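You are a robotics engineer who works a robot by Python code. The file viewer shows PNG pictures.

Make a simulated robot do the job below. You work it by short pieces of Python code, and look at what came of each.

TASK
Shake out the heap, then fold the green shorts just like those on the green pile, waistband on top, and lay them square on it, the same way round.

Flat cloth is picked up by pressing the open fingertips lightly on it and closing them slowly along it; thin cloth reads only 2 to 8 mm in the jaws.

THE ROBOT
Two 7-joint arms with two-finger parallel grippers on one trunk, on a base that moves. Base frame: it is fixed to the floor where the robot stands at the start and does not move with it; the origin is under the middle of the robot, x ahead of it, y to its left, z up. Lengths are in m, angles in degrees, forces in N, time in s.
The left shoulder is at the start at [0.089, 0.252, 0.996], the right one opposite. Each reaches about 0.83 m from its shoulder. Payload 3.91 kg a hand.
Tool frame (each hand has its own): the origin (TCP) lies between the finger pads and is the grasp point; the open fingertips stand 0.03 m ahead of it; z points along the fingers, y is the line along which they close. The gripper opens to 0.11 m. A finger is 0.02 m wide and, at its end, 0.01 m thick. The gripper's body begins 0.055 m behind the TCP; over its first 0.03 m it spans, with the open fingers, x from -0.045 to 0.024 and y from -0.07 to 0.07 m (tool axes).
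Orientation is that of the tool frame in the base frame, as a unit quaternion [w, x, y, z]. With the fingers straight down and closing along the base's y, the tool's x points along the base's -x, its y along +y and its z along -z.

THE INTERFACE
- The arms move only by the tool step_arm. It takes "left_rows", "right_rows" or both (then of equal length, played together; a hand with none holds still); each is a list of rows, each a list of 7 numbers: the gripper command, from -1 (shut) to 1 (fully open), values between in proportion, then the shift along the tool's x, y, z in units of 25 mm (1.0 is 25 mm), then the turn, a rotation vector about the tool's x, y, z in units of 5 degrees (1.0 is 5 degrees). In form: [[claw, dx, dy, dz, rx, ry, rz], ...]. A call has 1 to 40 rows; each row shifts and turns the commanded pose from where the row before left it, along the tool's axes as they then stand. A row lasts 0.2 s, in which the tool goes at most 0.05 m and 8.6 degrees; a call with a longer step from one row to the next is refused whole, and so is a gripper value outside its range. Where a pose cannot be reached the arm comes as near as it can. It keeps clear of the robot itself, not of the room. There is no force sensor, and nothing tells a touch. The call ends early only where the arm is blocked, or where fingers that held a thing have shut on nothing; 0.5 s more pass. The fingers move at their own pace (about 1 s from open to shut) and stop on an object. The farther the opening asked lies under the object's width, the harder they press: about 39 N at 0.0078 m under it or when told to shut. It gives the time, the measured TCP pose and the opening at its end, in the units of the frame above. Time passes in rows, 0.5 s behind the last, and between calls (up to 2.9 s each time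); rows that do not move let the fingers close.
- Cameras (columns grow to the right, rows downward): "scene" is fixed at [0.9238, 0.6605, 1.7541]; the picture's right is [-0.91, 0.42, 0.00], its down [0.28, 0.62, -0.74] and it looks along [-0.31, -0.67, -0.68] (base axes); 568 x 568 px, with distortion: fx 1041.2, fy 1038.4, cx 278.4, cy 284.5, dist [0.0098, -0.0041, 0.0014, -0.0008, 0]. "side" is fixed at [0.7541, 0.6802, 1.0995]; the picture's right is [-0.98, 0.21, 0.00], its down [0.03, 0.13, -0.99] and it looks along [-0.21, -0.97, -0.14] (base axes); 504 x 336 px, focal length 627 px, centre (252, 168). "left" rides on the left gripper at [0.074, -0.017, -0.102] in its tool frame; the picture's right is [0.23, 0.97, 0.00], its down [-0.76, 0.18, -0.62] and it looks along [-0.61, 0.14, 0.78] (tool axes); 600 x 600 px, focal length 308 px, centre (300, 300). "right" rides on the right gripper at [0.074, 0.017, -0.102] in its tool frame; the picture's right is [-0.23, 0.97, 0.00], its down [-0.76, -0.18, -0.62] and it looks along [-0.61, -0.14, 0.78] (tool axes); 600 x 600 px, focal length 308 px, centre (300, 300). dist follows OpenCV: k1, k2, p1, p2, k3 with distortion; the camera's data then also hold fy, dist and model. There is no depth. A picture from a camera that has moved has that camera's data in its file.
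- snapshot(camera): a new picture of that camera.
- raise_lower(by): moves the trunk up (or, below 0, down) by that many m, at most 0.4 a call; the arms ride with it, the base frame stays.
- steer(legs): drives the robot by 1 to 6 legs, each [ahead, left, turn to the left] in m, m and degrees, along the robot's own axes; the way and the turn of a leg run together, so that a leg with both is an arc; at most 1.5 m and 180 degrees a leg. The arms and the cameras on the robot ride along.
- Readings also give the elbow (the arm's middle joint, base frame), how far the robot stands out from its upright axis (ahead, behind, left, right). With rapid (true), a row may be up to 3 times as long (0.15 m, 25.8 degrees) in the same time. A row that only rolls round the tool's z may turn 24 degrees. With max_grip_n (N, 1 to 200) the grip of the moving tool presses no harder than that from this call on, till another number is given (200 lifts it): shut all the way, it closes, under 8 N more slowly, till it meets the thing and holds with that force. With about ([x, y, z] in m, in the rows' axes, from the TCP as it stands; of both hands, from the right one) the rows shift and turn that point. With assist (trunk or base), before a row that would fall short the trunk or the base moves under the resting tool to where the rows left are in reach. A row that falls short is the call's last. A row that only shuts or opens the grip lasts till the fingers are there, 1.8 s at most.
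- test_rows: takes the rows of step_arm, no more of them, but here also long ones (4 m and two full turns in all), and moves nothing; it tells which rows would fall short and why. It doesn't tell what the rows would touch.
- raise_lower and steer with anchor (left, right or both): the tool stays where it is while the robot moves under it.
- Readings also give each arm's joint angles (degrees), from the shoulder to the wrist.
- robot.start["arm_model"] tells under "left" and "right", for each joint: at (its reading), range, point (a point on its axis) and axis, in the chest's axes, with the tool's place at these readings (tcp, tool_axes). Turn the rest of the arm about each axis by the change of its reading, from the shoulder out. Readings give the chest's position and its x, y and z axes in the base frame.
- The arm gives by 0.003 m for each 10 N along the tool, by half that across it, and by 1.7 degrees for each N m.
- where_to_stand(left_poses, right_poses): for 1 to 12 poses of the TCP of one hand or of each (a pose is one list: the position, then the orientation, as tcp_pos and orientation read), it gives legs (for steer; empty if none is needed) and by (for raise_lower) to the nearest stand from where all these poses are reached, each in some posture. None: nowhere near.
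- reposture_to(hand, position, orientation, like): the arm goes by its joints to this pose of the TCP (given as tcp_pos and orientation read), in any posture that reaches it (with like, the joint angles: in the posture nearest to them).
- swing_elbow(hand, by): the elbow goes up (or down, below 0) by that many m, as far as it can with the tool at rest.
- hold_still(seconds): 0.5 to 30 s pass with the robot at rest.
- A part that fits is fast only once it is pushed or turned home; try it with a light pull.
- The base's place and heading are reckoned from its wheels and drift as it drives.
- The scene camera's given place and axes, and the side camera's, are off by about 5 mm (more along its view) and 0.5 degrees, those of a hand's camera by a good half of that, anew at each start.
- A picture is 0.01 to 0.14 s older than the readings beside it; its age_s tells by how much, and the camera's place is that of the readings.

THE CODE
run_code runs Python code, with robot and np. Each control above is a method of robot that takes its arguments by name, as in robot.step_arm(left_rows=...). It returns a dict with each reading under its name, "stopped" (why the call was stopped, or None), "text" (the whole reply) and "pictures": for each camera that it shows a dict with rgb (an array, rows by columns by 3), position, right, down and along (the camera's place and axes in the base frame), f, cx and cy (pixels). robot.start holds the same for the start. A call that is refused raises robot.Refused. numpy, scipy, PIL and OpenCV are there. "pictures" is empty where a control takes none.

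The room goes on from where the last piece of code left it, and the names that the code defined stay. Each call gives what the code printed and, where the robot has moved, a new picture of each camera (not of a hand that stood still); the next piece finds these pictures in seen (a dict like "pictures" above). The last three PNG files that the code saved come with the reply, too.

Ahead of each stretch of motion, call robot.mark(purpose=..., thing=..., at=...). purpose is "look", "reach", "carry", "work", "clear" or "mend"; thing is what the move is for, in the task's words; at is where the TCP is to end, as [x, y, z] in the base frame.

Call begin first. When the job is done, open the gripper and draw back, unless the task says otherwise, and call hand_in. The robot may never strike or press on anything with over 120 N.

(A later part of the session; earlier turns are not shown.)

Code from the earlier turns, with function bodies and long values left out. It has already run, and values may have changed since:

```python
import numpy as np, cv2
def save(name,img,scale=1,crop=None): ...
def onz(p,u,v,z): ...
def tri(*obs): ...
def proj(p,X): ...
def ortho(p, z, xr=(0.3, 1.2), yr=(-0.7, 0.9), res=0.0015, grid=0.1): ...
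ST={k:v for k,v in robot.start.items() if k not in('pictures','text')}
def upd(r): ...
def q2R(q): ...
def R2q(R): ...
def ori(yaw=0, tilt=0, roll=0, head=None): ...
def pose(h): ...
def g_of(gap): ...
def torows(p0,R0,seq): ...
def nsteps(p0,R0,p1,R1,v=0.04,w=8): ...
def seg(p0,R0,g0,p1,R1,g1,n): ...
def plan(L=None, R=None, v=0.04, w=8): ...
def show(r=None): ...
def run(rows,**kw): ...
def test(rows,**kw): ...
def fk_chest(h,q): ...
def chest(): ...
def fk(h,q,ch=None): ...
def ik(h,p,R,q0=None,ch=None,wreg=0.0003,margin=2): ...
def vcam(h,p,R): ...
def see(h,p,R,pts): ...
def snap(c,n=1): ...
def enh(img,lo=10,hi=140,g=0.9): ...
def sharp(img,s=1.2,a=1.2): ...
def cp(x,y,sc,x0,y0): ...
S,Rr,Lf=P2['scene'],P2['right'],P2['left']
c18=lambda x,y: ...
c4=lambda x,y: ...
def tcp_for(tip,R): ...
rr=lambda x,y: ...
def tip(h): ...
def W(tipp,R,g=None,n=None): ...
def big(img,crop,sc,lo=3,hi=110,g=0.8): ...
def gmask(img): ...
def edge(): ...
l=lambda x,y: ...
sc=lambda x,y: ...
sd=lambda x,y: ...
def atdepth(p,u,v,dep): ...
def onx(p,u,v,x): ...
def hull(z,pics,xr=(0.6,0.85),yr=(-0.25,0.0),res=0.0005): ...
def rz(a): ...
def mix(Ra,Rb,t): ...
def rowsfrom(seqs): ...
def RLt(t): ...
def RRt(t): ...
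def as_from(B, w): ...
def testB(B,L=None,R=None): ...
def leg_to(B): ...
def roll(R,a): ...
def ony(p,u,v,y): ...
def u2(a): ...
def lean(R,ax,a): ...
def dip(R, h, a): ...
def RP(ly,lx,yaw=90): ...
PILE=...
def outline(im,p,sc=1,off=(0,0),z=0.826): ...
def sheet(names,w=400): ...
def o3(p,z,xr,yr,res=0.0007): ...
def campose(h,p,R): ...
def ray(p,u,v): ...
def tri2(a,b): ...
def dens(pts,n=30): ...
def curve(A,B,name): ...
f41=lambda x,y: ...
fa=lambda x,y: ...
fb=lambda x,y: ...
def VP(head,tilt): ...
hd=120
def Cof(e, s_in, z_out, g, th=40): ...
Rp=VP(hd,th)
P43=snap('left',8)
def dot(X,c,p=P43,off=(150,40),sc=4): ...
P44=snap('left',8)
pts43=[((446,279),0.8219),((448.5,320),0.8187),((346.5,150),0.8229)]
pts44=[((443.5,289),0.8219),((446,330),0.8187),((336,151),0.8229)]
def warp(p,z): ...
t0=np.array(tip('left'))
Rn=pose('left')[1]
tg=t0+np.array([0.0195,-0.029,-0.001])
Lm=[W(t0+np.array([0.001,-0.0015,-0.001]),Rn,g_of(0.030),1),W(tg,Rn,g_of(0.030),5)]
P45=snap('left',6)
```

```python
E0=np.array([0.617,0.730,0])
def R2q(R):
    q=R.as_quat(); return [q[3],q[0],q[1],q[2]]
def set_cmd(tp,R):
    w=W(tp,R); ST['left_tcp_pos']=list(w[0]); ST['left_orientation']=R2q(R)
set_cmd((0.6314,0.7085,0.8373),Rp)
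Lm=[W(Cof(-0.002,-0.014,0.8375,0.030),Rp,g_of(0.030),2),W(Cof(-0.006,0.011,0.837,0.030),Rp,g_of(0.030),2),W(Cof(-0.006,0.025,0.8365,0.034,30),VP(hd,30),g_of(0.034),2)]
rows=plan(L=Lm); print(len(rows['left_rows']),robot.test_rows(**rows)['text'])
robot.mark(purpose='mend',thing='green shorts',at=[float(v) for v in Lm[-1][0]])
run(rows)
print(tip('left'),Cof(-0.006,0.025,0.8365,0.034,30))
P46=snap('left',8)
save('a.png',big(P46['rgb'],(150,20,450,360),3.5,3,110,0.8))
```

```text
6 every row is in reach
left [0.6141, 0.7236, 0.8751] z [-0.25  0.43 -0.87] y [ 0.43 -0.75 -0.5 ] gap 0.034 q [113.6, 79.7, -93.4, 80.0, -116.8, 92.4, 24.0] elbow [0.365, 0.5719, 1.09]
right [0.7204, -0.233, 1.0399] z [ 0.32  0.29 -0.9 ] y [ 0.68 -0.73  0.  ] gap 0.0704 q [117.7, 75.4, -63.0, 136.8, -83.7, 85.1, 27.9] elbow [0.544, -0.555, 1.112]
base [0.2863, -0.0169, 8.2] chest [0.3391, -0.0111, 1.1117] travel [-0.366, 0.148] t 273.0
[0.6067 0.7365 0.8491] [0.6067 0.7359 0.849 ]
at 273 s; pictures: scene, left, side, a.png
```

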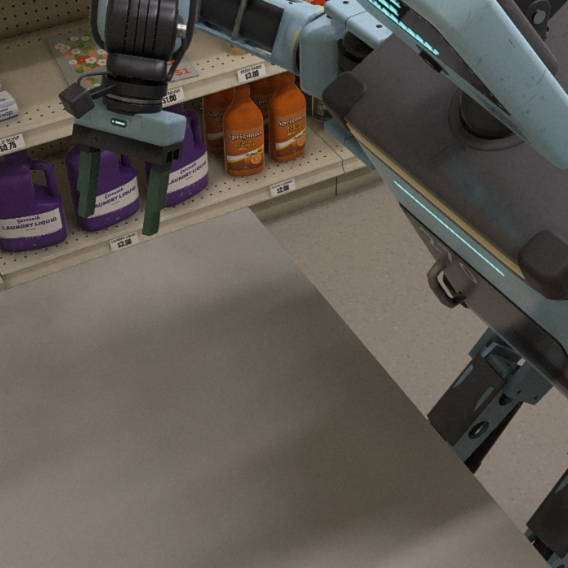

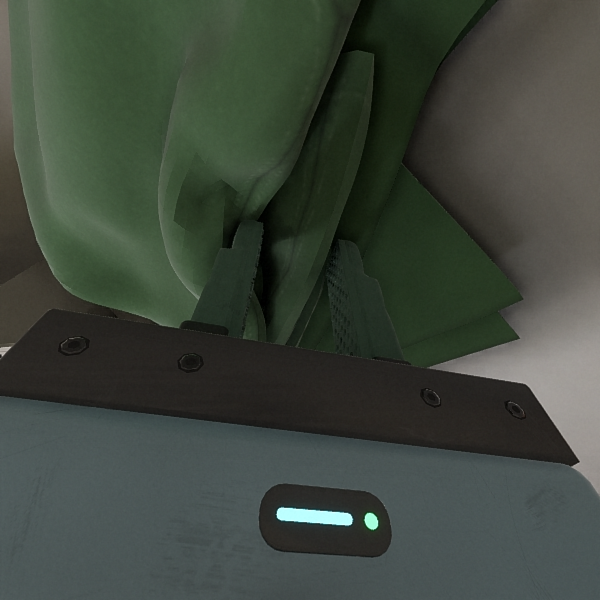

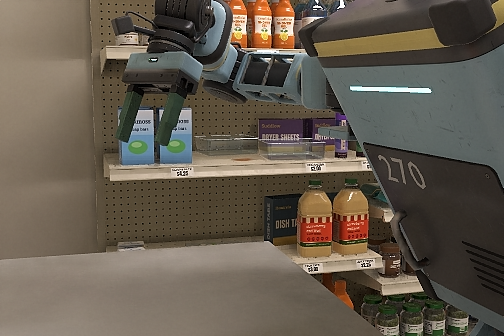

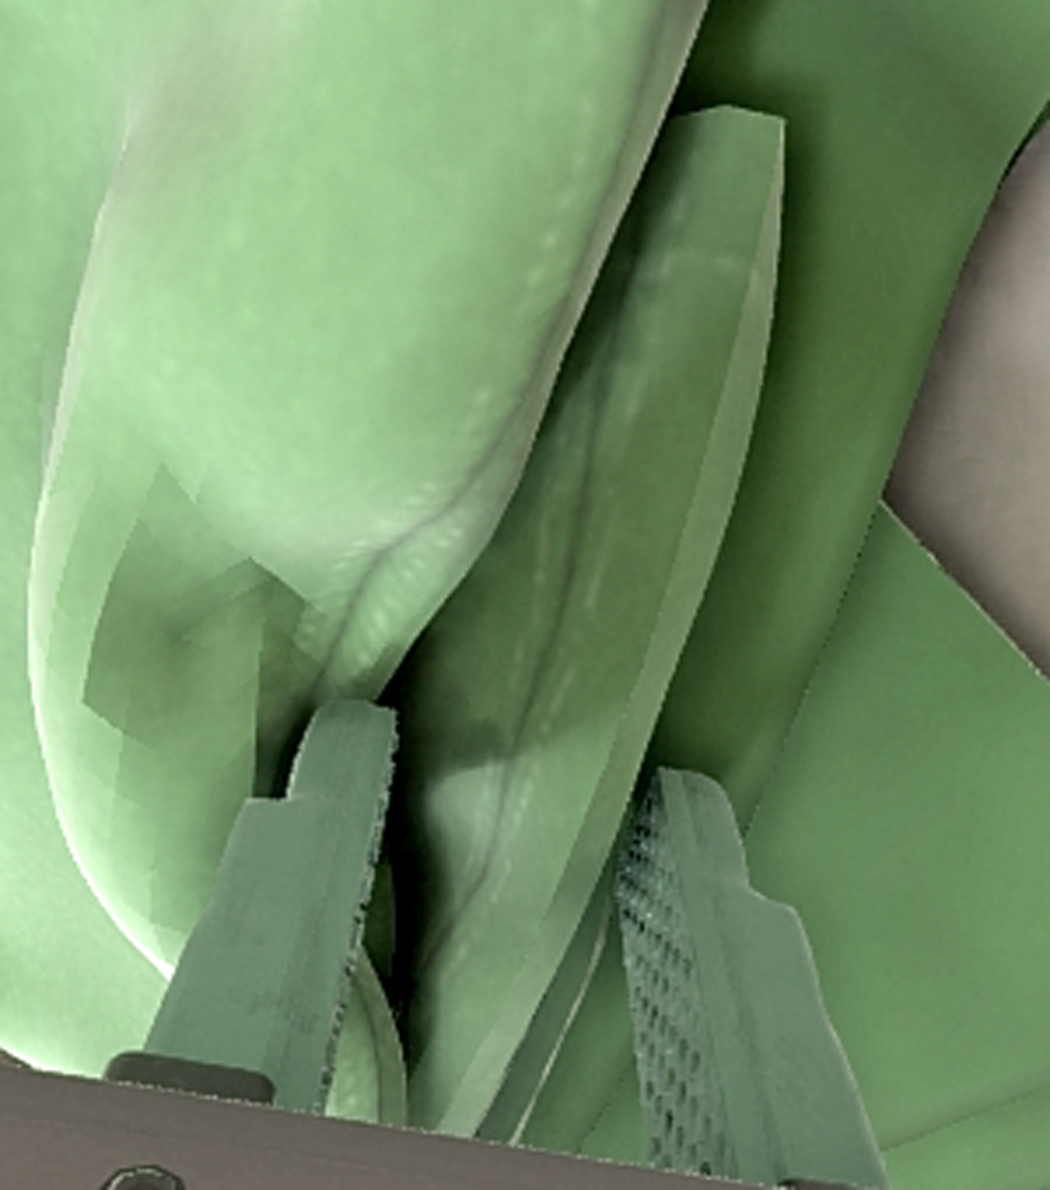

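```python
th2=8; R8=VP(hd,th2); t=np.radians(th2)
def Cout(e,s_out,z_out,g): return Cof(e,s_out+np.cos(t)*g,z_out,g,th2)
Lm=[W(Cof(-0.006,0.028,0.836,0.035,19),VP(hd,19),g_of(0.035),2),W(Cout(-0.006,-0.004,0.8305,0.035),R8,g_of(0.035),2)]
rows=plan(L=Lm); print(len(rows['left_rows']),robot.test_rows(**rows)['text'])
robot.mark(purpose='mend',thing='green shorts',at=[float(v) for v in Lm[-1][0]])
run(rows)
print(tip('left'),Cout(-0.006,-0.004,0.8305,0.035))
P47=snap('left',8)
save('a.png',big(P47['rgb'],(150,20,450,360),3.5,3,110,0.8))
```

```text
4 every row is in reach
left [0.6074, 0.7345, 0.8669] z [-0.07  0.12 -0.99] y [ 0.5  -0.86 -0.14] gap 0.0336 q [111.6, 82.7, -89.3, 69.5, -96.2, 84.1, 9.8] elbow [0.3469, 0.5742, 1.0921]
right [0.7202, -0.2339, 1.04] z [ 0.32  0.29 -0.9 ] y [ 0.68 -0.73  0.  ] gap 0.0704 q [117.7, 75.4, -63.0, 136.8, -83.7, 85.1, 27.8] elbow [0.544, -0.555, 1.112]
base [0.2863, -0.017, 8.2] chest [0.3389, -0.0117, 1.1115] travel [-0.366, 0.148] t 274.2
[0.6054 0.7381 0.8372] [0.6051 0.7385 0.834 ]
at 274 s; pictures: scene, left, side, a.png
```

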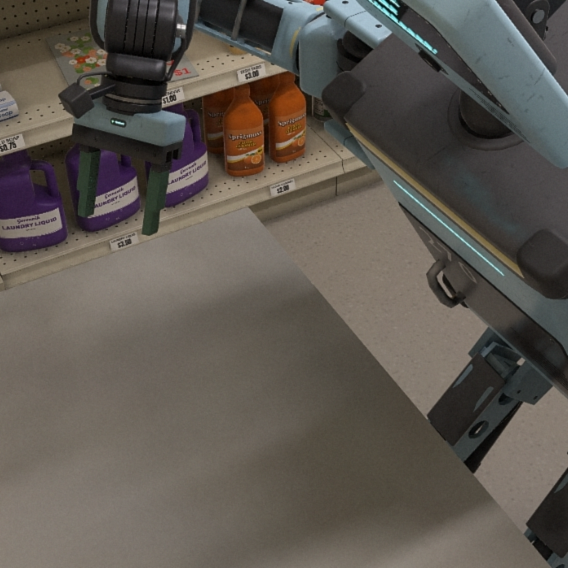

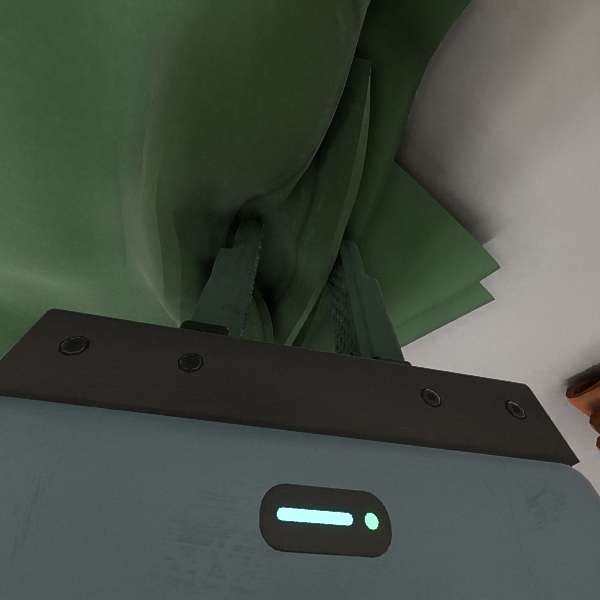

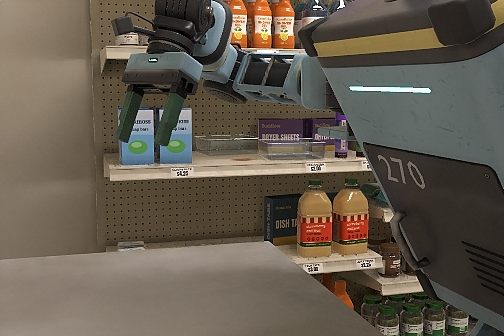

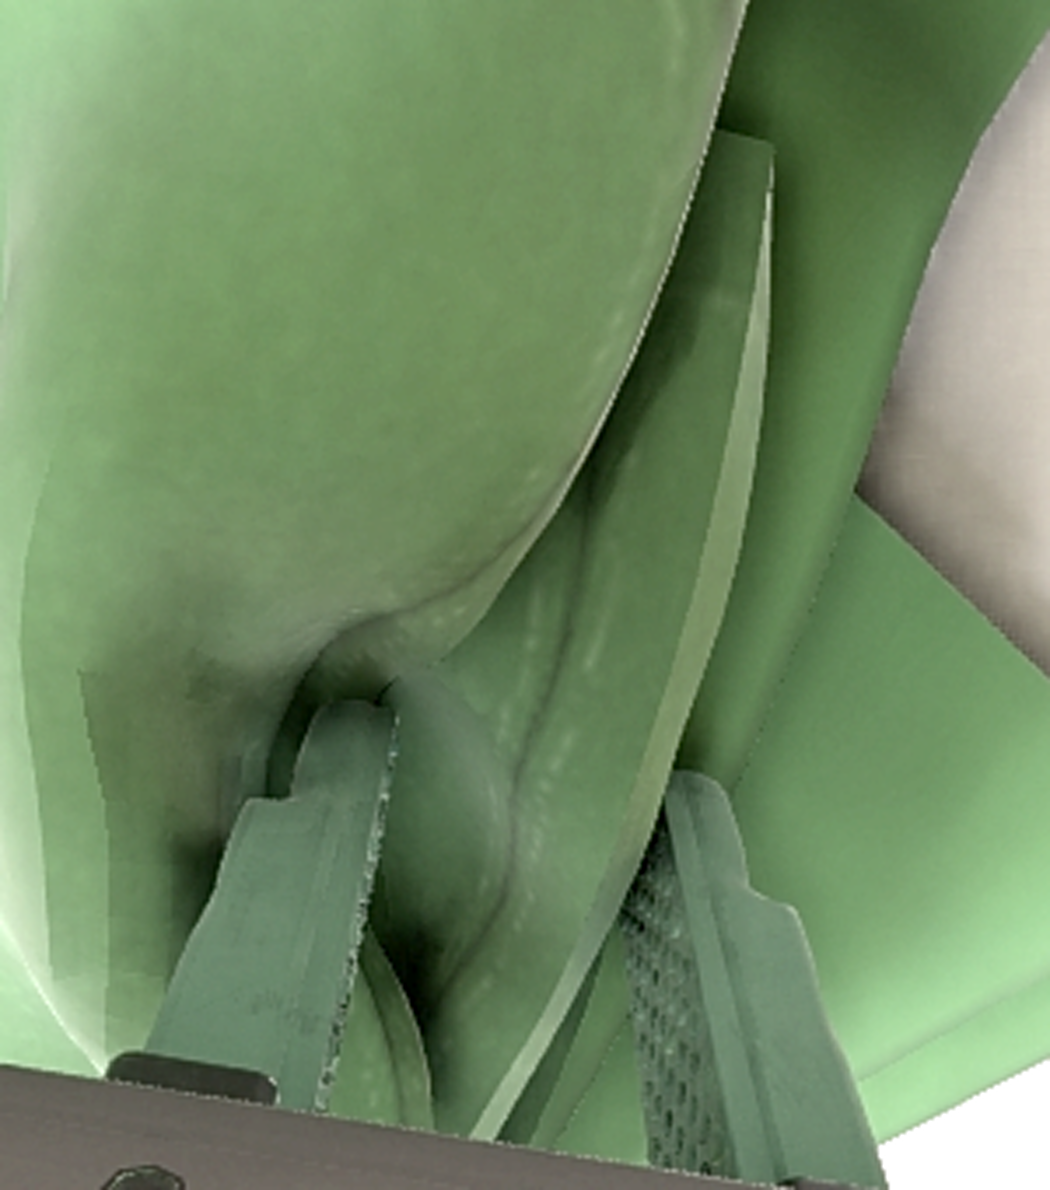

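```python
gs=[0.028,0.022,0.016,0.010,0.004]; g=0.0336; rows=[]
for i,gn in enumerate(gs):
    rows.append([g_of(gn) if gn>0.005 else -1,0,(g-max(gn,0.005))/2/0.025,-0.0008/0.025 if i==0 else 0,0,0,0]); g=max(gn,0.005)
rows+= [[-1,0,0,0,0,0,0]]
robot.mark(purpose='mend',thing='green shorts',at=[0.6145,0.722,0.866])
run(dict(left_rows=rows))
print(tip('left'))
P48=snap('left',8)
save('a.png',big(P48['rgb'],(150,20,520,360),3.2,3,110,0.8))
```

```text
left [0.6119, 0.7253, 0.8681] z [-0.08  0.13 -0.99] y [ 0.5  -0.85 -0.15] gap 0.006 q [111.6, 82.4, -88.9, 71.4, -97.2, 85.0, 12.1] elbow [0.3491, 0.5742, 1.092]
right [0.7198, -0.2335, 1.04] z [ 0.32  0.29 -0.9 ] y [ 0.68 -0.73  0.  ] gap 0.0704 q [117.7, 75.4, -63.0, 136.8, -83.7, 85.1, 27.9] elbow [0.5439, -0.5549, 1.111]
base [0.2863, -0.0169, 8.2] chest [0.3382, -0.0117, 1.1115] travel [-0.366, 0.148] t 275.9
[0.6096 0.7291 0.8384]
at 277 s; pictures: scene, left, side, a.png
```

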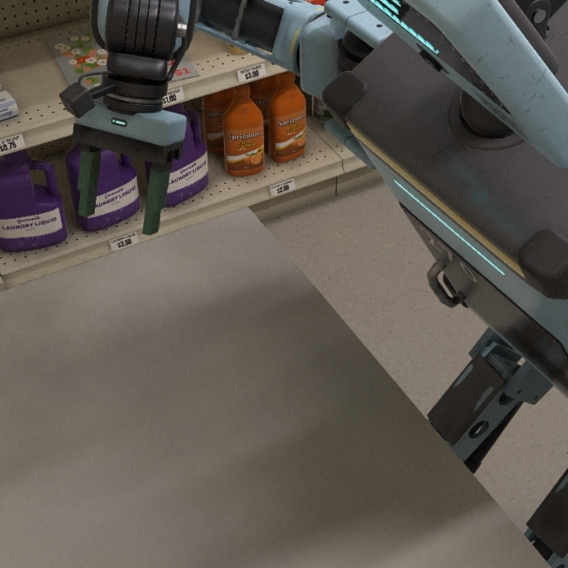

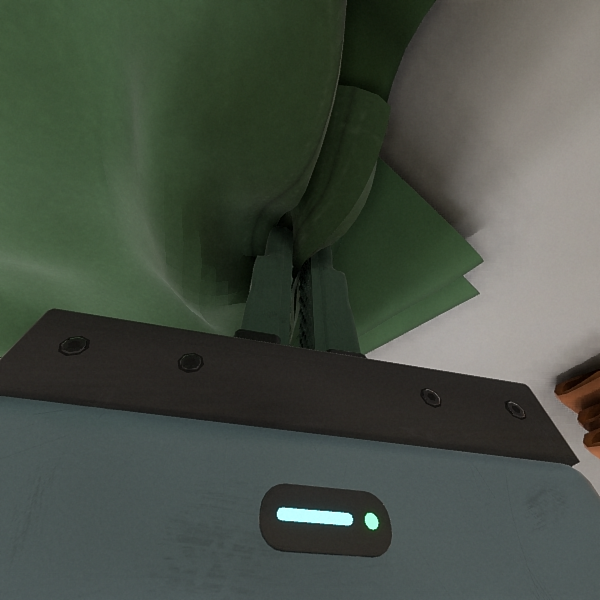

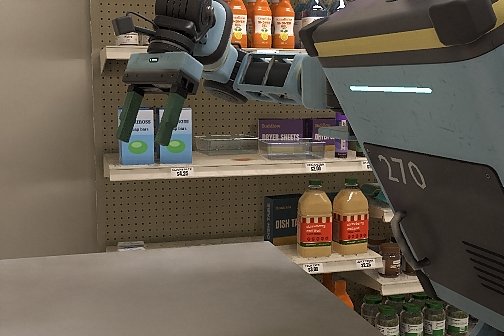

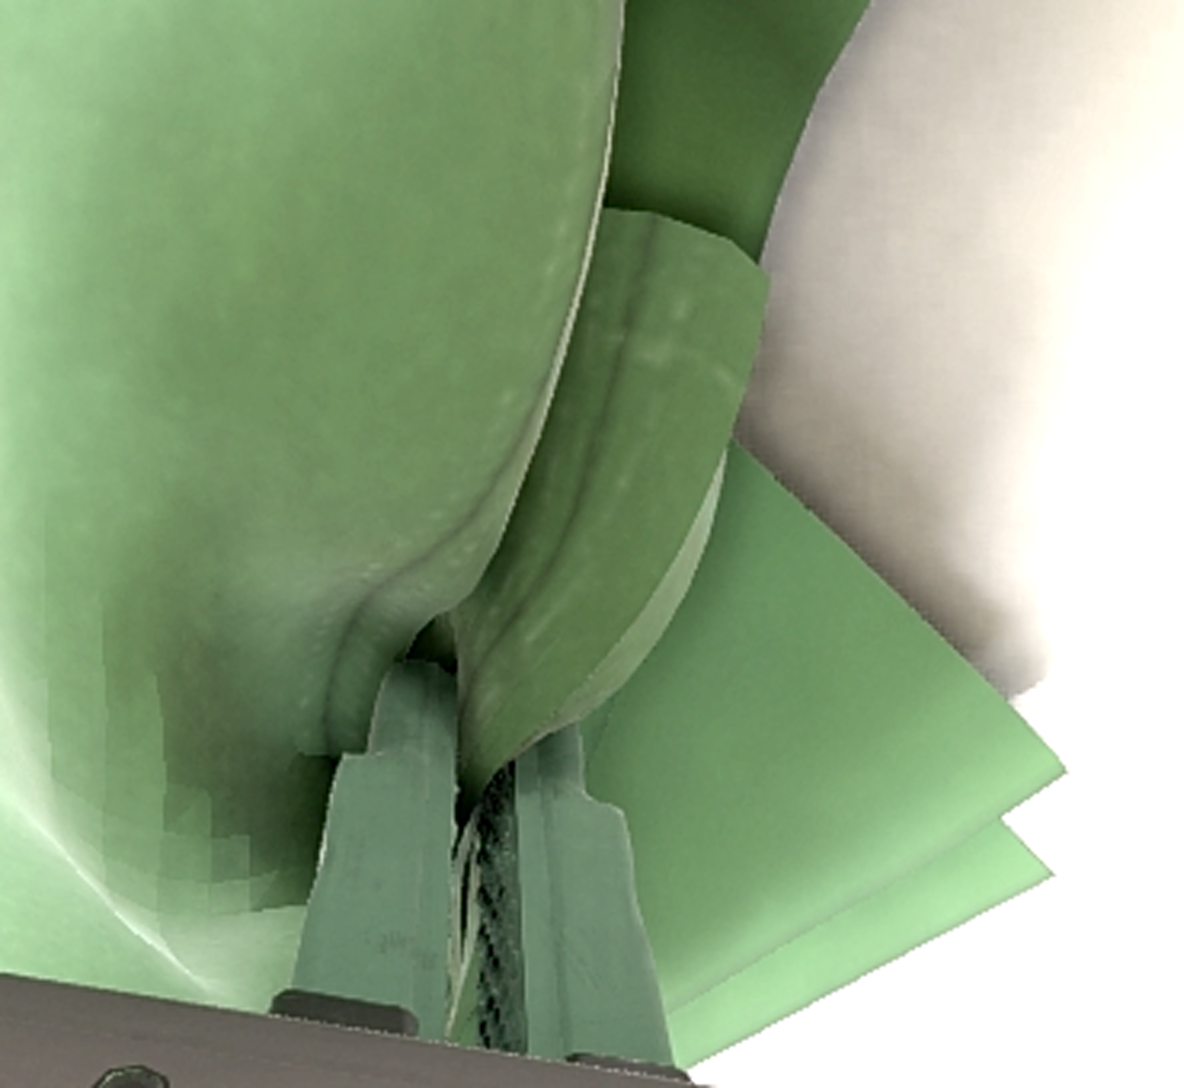

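```python
set_cmd((0.6123,0.7262,0.8328),R8)
Lm=[W((0.613,0.724,0.848),VP(118,14),-1,2),W((0.617,0.694,0.856),VP(106,32),-1,5)]
rows=plan(L=Lm); print(len(rows['left_rows']),robot.test_rows(**rows)['text'])
robot.mark(purpose='mend',thing='green shorts',at=[float(v) for v in Lm[-1][0]])
run(rows)
print(tip('left'))
P49=snap('left',8)
save('a.png',big(P49['rgb'],(0,0,600,400),2,3,120,0.8))
```

```text
7 every row is in reach
left [0.6215, 0.6789, 0.8813] z [-0.15  0.51 -0.85] y [ 0.24 -0.81 -0.53] gap 0.0044 q [111.1, 82.9, -90.6, 94.8, -121.6, 93.2, 21.8] elbow [0.346, 0.5741, 1.0909]
right [0.7205, -0.2328, 1.0401] z [ 0.31  0.29 -0.9 ] y [ 0.68 -0.73  0.  ] gap 0.0704 q [117.7, 75.4, -63.0, 136.8, -83.7, 85.1, 27.9] elbow [0.544, -0.555, 1.1118]
base [0.2863, -0.0169, 8.2] chest [0.3394, -0.0109, 1.1114] travel [-0.366, 0.148] t 280.8
[0.6169 0.6941 0.8559]
at 282 s; pictures: scene, left, side, a.png
```

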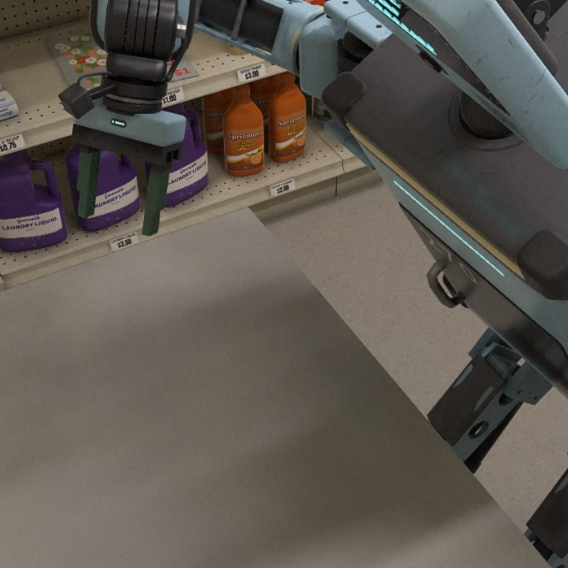

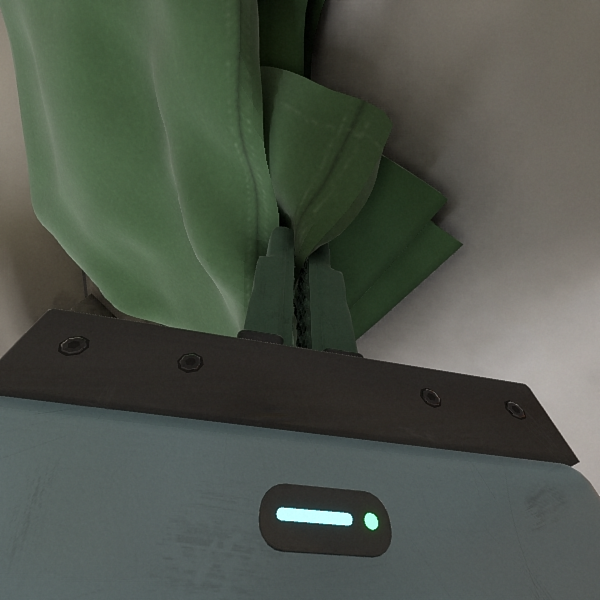

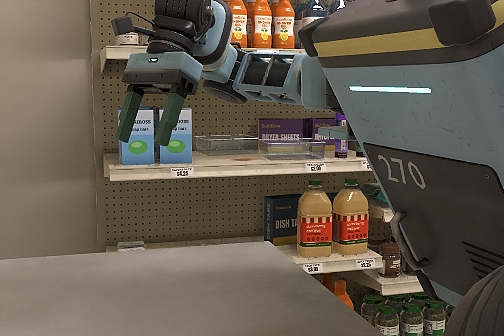

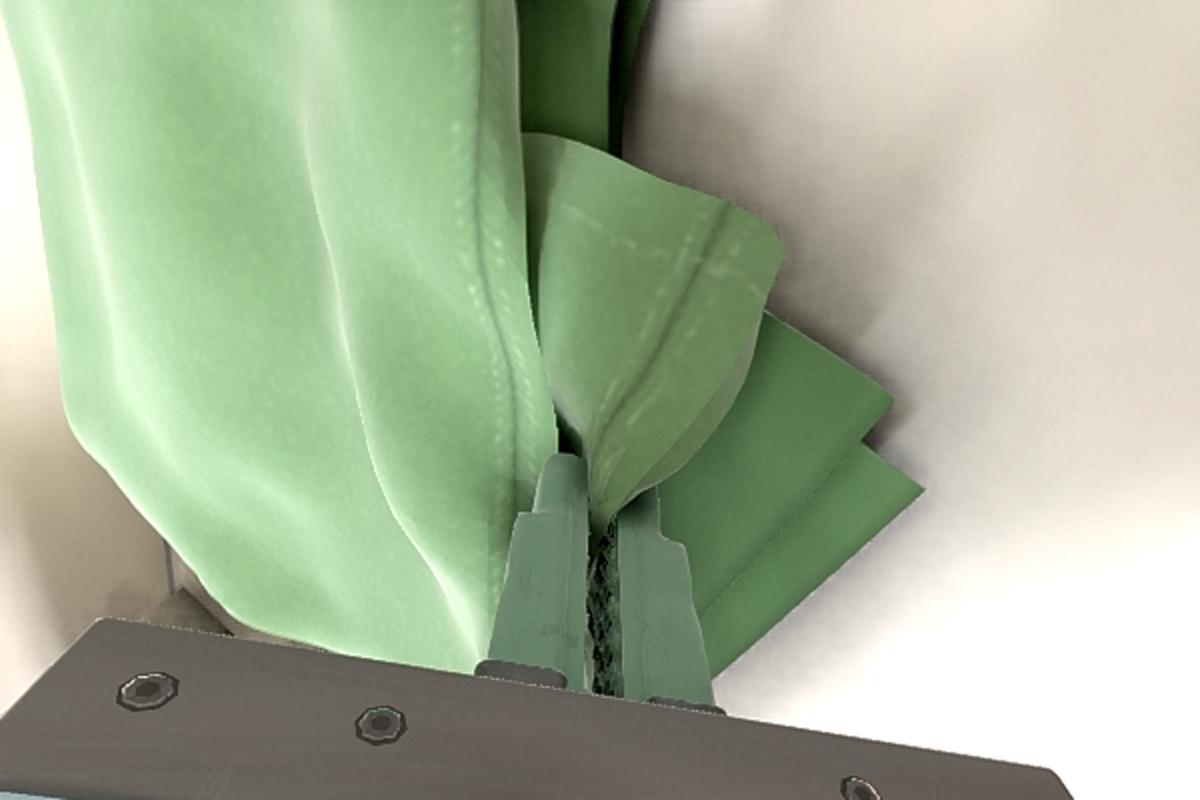

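```python
print('pile',[np.round(onz(P49,*uv,z),3).tolist() for uv,z in [((446,200),0.8219),((462,244.5),0.8187),((382,156),0.8229)]])
print('top edge',[np.round(onz(P49,*uv,0.865),3).tolist() for uv in [(259,0),(262,100),(270,170),(278,220)]])
for z in (0.85,0.86,0.87): print('leg',z,[np.round(onz(P49,*uv,z)[:2],3).tolist() for uv in [(262,66),(364,100),(391,120),(378,165),(345,230)]])
print('silh',[np.round(ray(P49,u,v)[0]+ray(P49,u,v)[1]*(0.84-ray(P49,u,v)[0][1])/ray(P49,u,v)[1][1],3).tolist() for u,v in [(3,0),(20,100),(33,205),(115,307)]])
def o4(p,z):
    q=dict(p); q['rgb']=np.asarray(enh(p['rgb'],3,130,0.85)).astype('uint8'); return np.asarray(ortho(q,z,(0.42,0.78),(0.58,1.0),0.0006,0.05))
save('a.png',np.hstack([o4(P47,0.865),o4(P49,0.865)]))
```

```text
pile [[0.666, 0.659, 0.822], [0.655, 0.639, 0.819], [0.664, 0.694, 0.823]]
top edge [[0.688, 0.749, 0.865], [0.664, 0.735, 0.865], [0.644, 0.721, 0.865], [0.629, 0.707, 0.865]]
leg 0.85 [[0.669, 0.75], [0.682, 0.705], [0.682, 0.693], [0.668, 0.687], [0.638, 0.683]]
leg 0.86 [[0.672, 0.743], [0.684, 0.702], [0.684, 0.69], [0.671, 0.685], [0.643, 0.681]]
leg 0.87 [[0.675, 0.736], [0.685, 0.698], [0.686, 0.688], [0.673, 0.683], [0.648, 0.679]]
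silh [[0.641, 0.84, 0.895], [0.603, 0.84, 0.895], [0.541, 0.84, 0.897], [0.389, 0.84, 0.839]]
at 282 s; pictures: a.png
```

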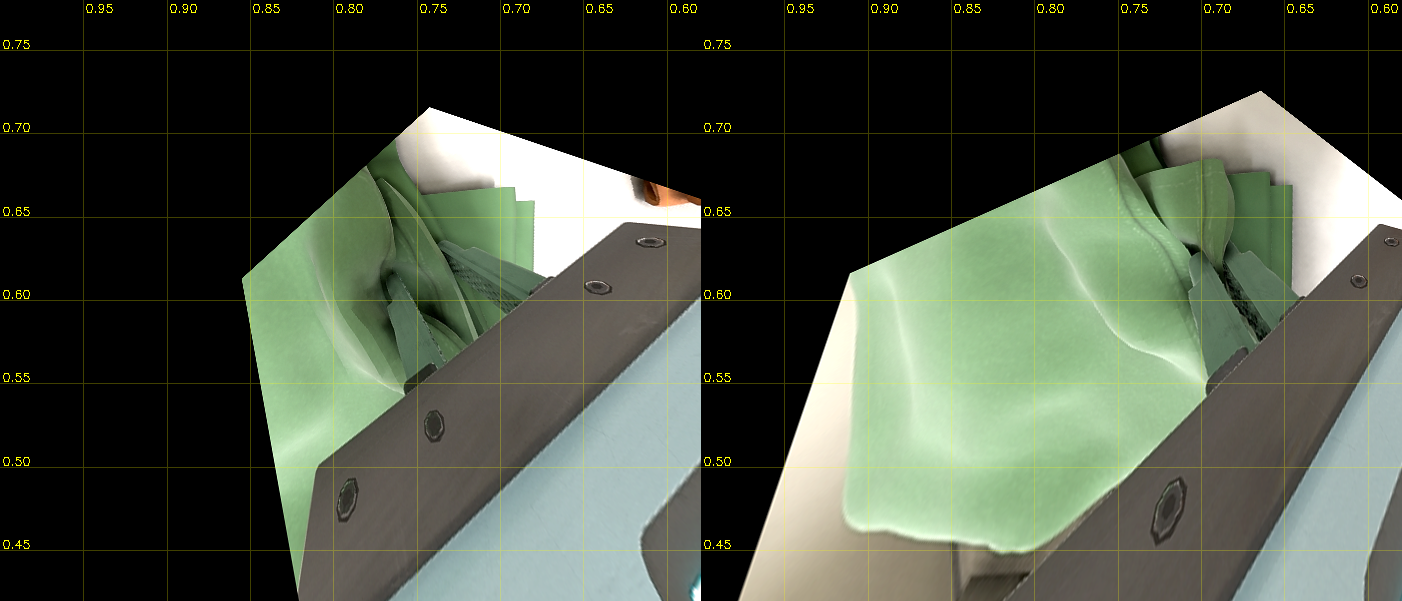

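```python
Lm=[W((0.617,0.682,0.851),VP(100,38),-1,3)]
robot.mark(purpose='mend',thing='green shorts',at=[float(v) for v in Lm[-1][0]])
run(plan(L=Lm))
Lc=[W((0.617,0.679,0.853),VP(100,38),g_of(0.022),2),W((0.621,0.655,0.880),VP(100,38),g_of(0.035),3),W((0.615,0.645,0.915),VP(92,32),g_of(0.06),2)]
rows=plan(L=Lc); print(robot.test_rows(**rows)['text'])
robot.mark(purpose='clear',thing='green shorts',at=[float(v) for v in Lc[-1][0]])
run(rows)
print(tip('left'))
P50=snap('left',8)
save('a.png',big(P50['rgb'],(0,0,600,400),2,3,120,0.8))
```

```text
left [0.62, 0.6635, 0.8745] z [-0.1   0.61 -0.79] y [ 0.13 -0.78 -0.61] gap 0.0044 q [109.3, 84.1, -92.0, 102.3, -129.0, 92.6, 23.4] elbow [0.339, 0.5739, 1.0891]
right [0.7203, -0.2329, 1.0401] z [ 0.31  0.29 -0.9 ] y [ 0.68 -0.73  0.  ] gap 0.0704 q [117.7, 75.4, -63.0, 136.8, -83.7, 85.1, 27.9] elbow [0.5441, -0.5549, 1.111]
base [0.2863, -0.0169, 8.2] chest [0.3391, -0.0109, 1.1114] travel [-0.366, 0.148] t 282.8
every row is in reach
left [0.6158, 0.6289, 0.9406] z [-0.02  0.53 -0.85] y [ 0.03 -0.85 -0.53] gap 0.0604 q [114.5, 88.4, -84.7, 110.7, -121.1, 98.8, 13.9] elbow [0.3151, 0.575, 1.1008]
right [0.7205, -0.2329, 1.04] z [ 0.31  0.29 -0.9 ] y [ 0.68 -0.73  0.  ] gap 0.0704 q [117.7, 75.4, -63.0, 136.8, -83.7, 85.1, 27.9] elbow [0.5441, -0.5549, 1.111]
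base [0.2863, -0.0169, 8.2] chest [0.3394, -0.011, 1.1113] travel [-0.366, 0.148] t 284.7
[0.6152 0.6448 0.9152]
at 285 s; pictures: scene, left, side, a.png
```

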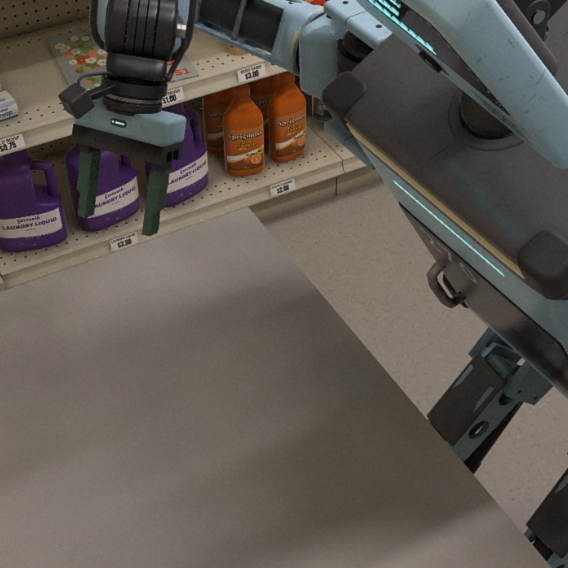

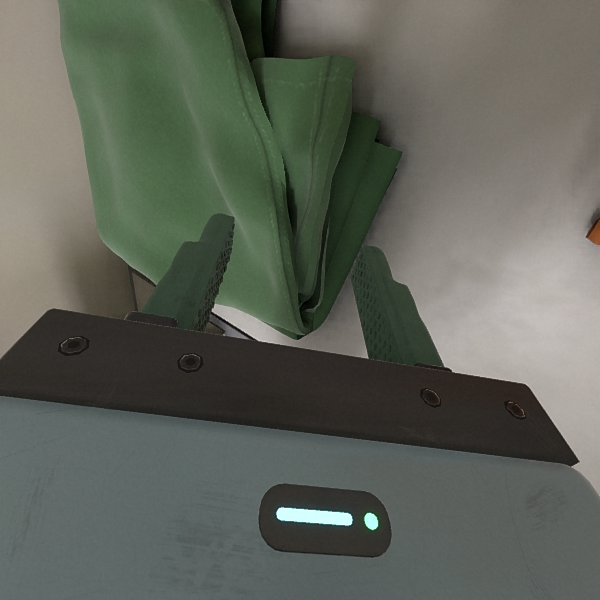

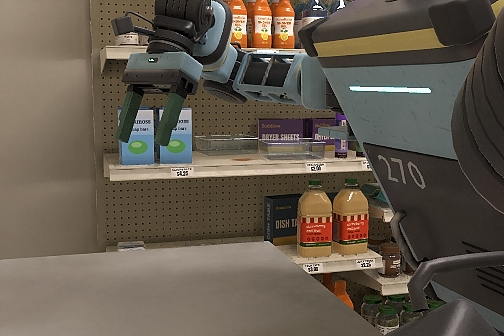

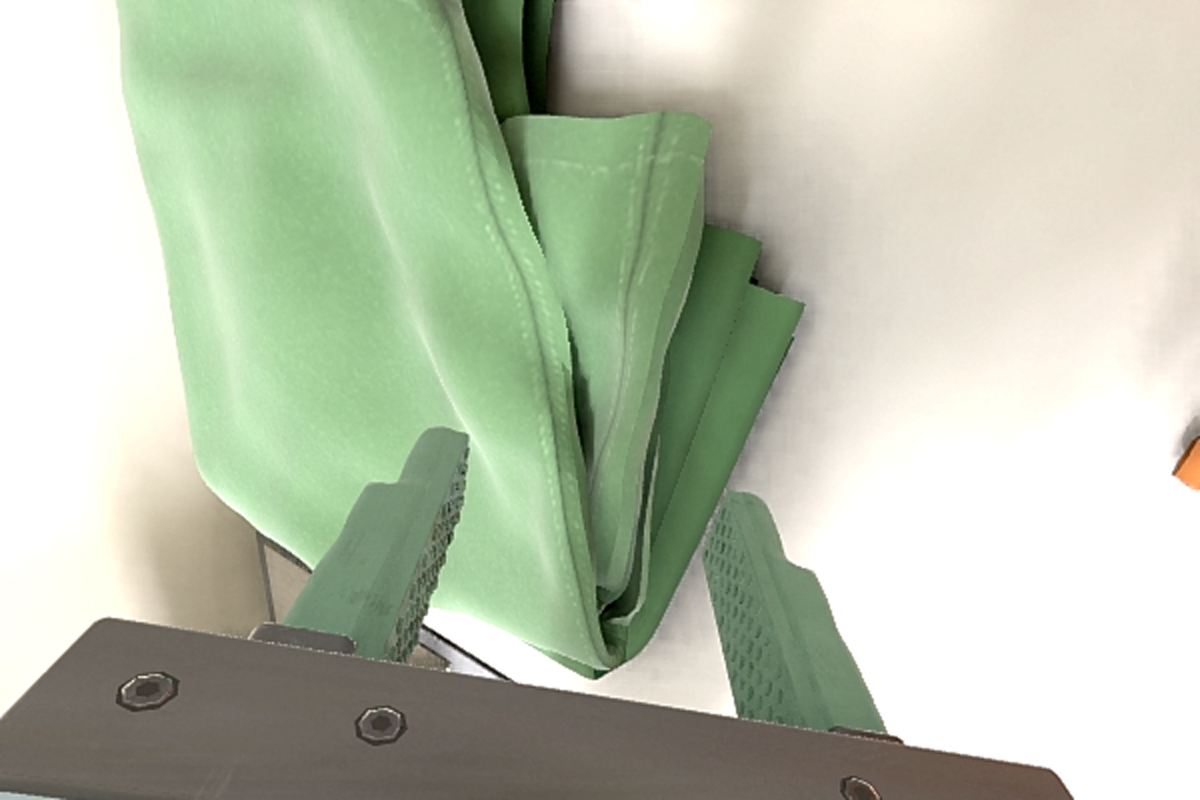

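```python
Lc=[((0.565,0.665,1.13),ori(225,30,head=65),1)]
rows=plan(L=Lc); print(robot.test_rows(**rows)['text'])
robot.mark(purpose='clear',thing='green shorts',at=[0.565,0.665,1.13])
run(rows)
P51=snap('left',10)
save('a.png',big(P51['rgb'],(110,0,440,340),3,3,140,0.85))
def o5(p,z):
    q=dict(p); q['rgb']=np.asarray(enh(p['rgb'],3,140,0.85)).astype('uint8'); return np.asarray(ortho(q,z,(0.40,0.80),(0.58,1.02),0.0006,0.05))
save('b.png',np.hstack([o5(P51,0.86),o5(Lf,0.824)]))
```

```text
every row is in reach
left [0.5647, 0.6654, 1.1302] z [ 0.21  0.45 -0.87] y [ 0.73 -0.66 -0.17] gap 0.11 q [133.0, 94.2, -66.7, 104.4, -110.8, 111.4, 35.4] elbow [0.2759, 0.5718, 1.1129]
right [0.7205, -0.2329, 1.0399] z [ 0.31  0.29 -0.9 ] y [ 0.68 -0.73  0.  ] gap 0.0704 q [117.9, 75.4, -62.9, 136.8, -83.6, 85.2, 27.9] elbow [0.5441, -0.5549, 1.111]
base [0.2863, -0.0169, 8.2] chest [0.3395, -0.0109, 1.1106] travel [-0.366, 0.148] t 286.7
at 287 s; pictures: scene, left, side, a.png, b.png
```

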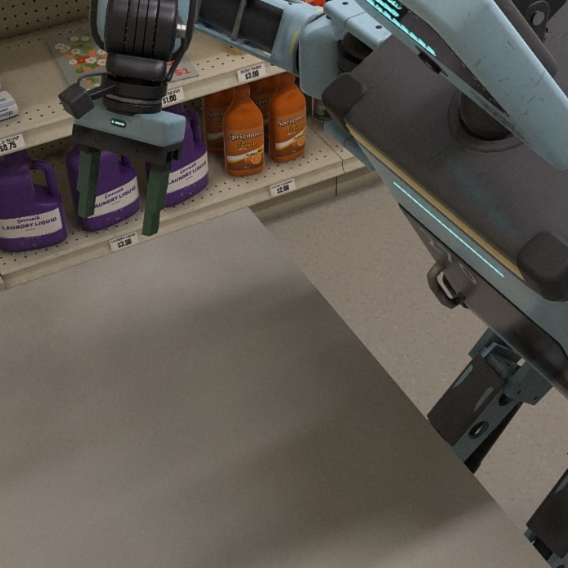

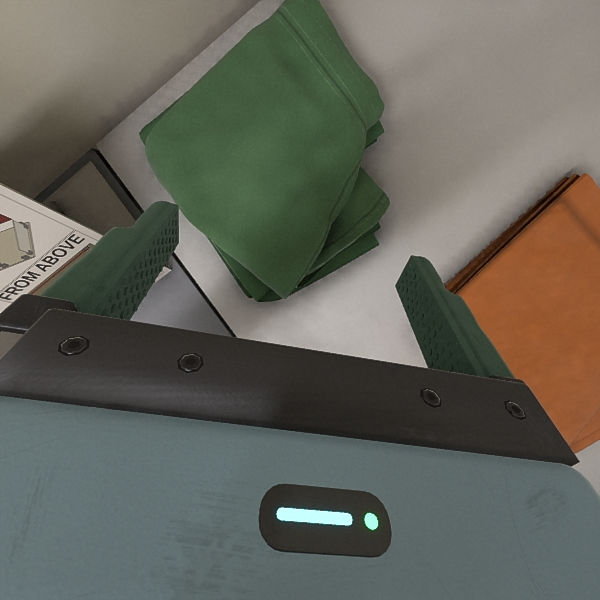

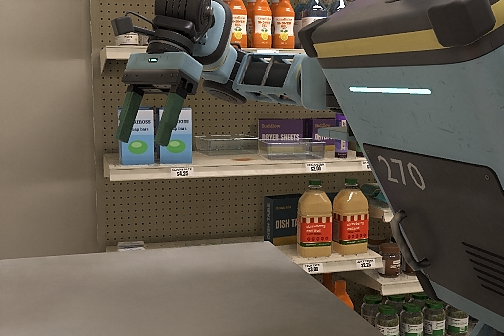

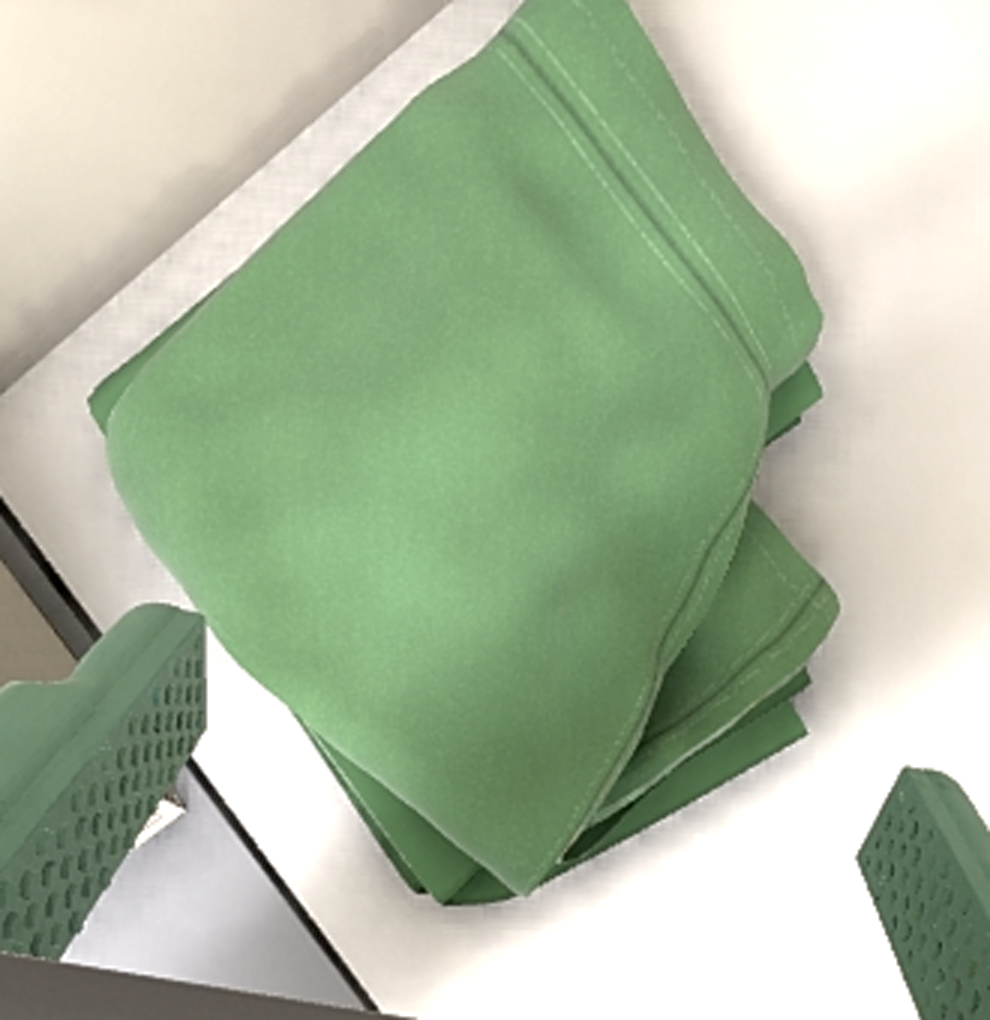

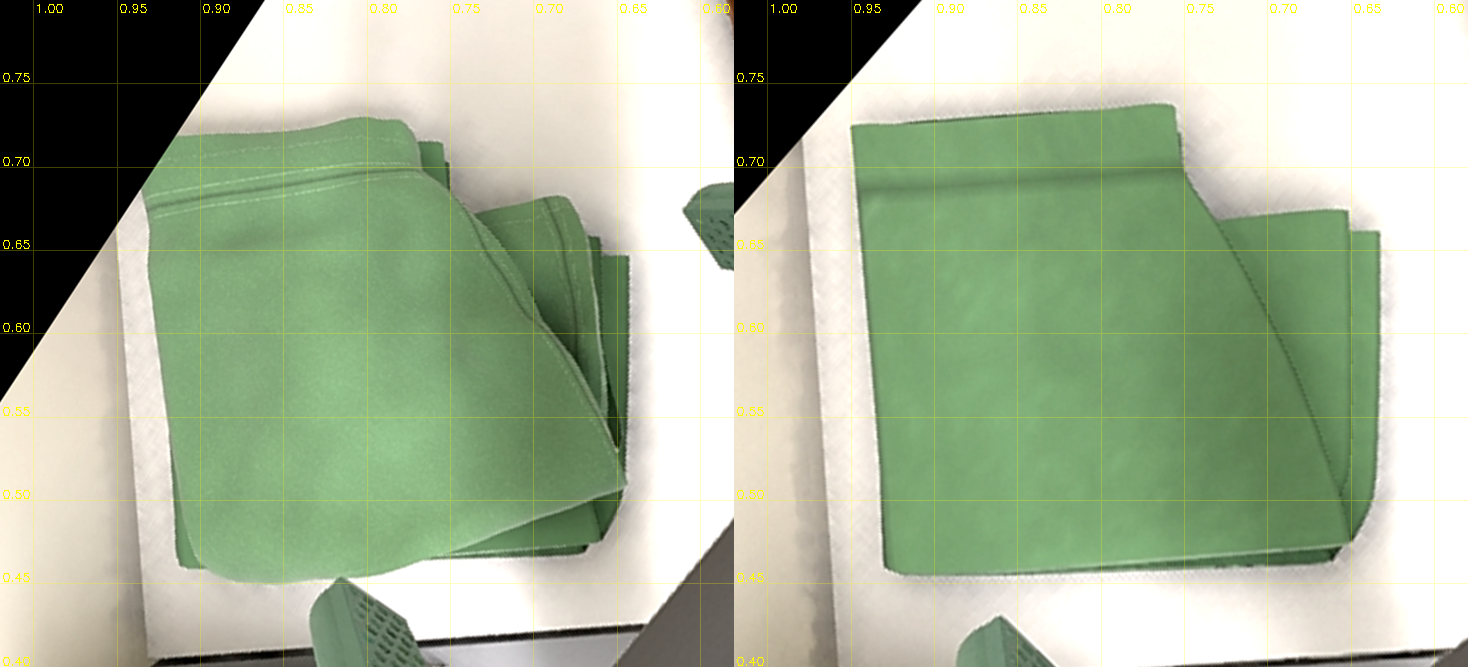

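```python
save('a.png',np.hstack([np.asarray(big(P50['rgb'],(230,30,420,350),3.6,2,100,0.7)),np.asarray(big(P49['rgb'],(230,30,420,350),3.6,2,100,0.7))]))
save('b.png',big(P51['rgb'],(260,130,410,310),6,2,110,0.75))
for n,a,b in [('fold corner',(286,298),(305,334)),('hem corner',(389.5,202),(355.5,61)),('pile hem',(379.5,226),(381,121)),('pile hem2',(379,244),(402,152))]:
    X,e=tri2(ray(P51,*a),ray(P50,*b)); print(n,np.round(X,4),round(e,4))
print('pile now',[np.round(onz(P51,*uv,z)[:2],3).tolist() for uv,z in [((384,131),0.821),((139.5,135),0.824),((258,301),0.825),((379.5,226),0.82)]])
print(PILE)
```

```text
fold corner [0.5106 0.6437 0.8557] 0.0005
hem corner [0.6903 0.6817 0.8308] 0.0019
pile hem [0.667  0.6605 0.8148] 0.0001
pile hem2 [0.6551 0.6397 0.8143] 0.0008
pile now [[0.728, 0.763], [0.45, 0.931], [0.468, 0.658], [0.666, 0.661]]
[[0.459 0.926]
 [0.722 0.945]
 [0.733 0.757]
 [0.695 0.753]
 [0.668 0.733]
 [0.673 0.653]
 [0.662 0.634]
 [0.5   0.636]
 [0.474 0.652]]
at 287 s; pictures: a.png, b.png
```

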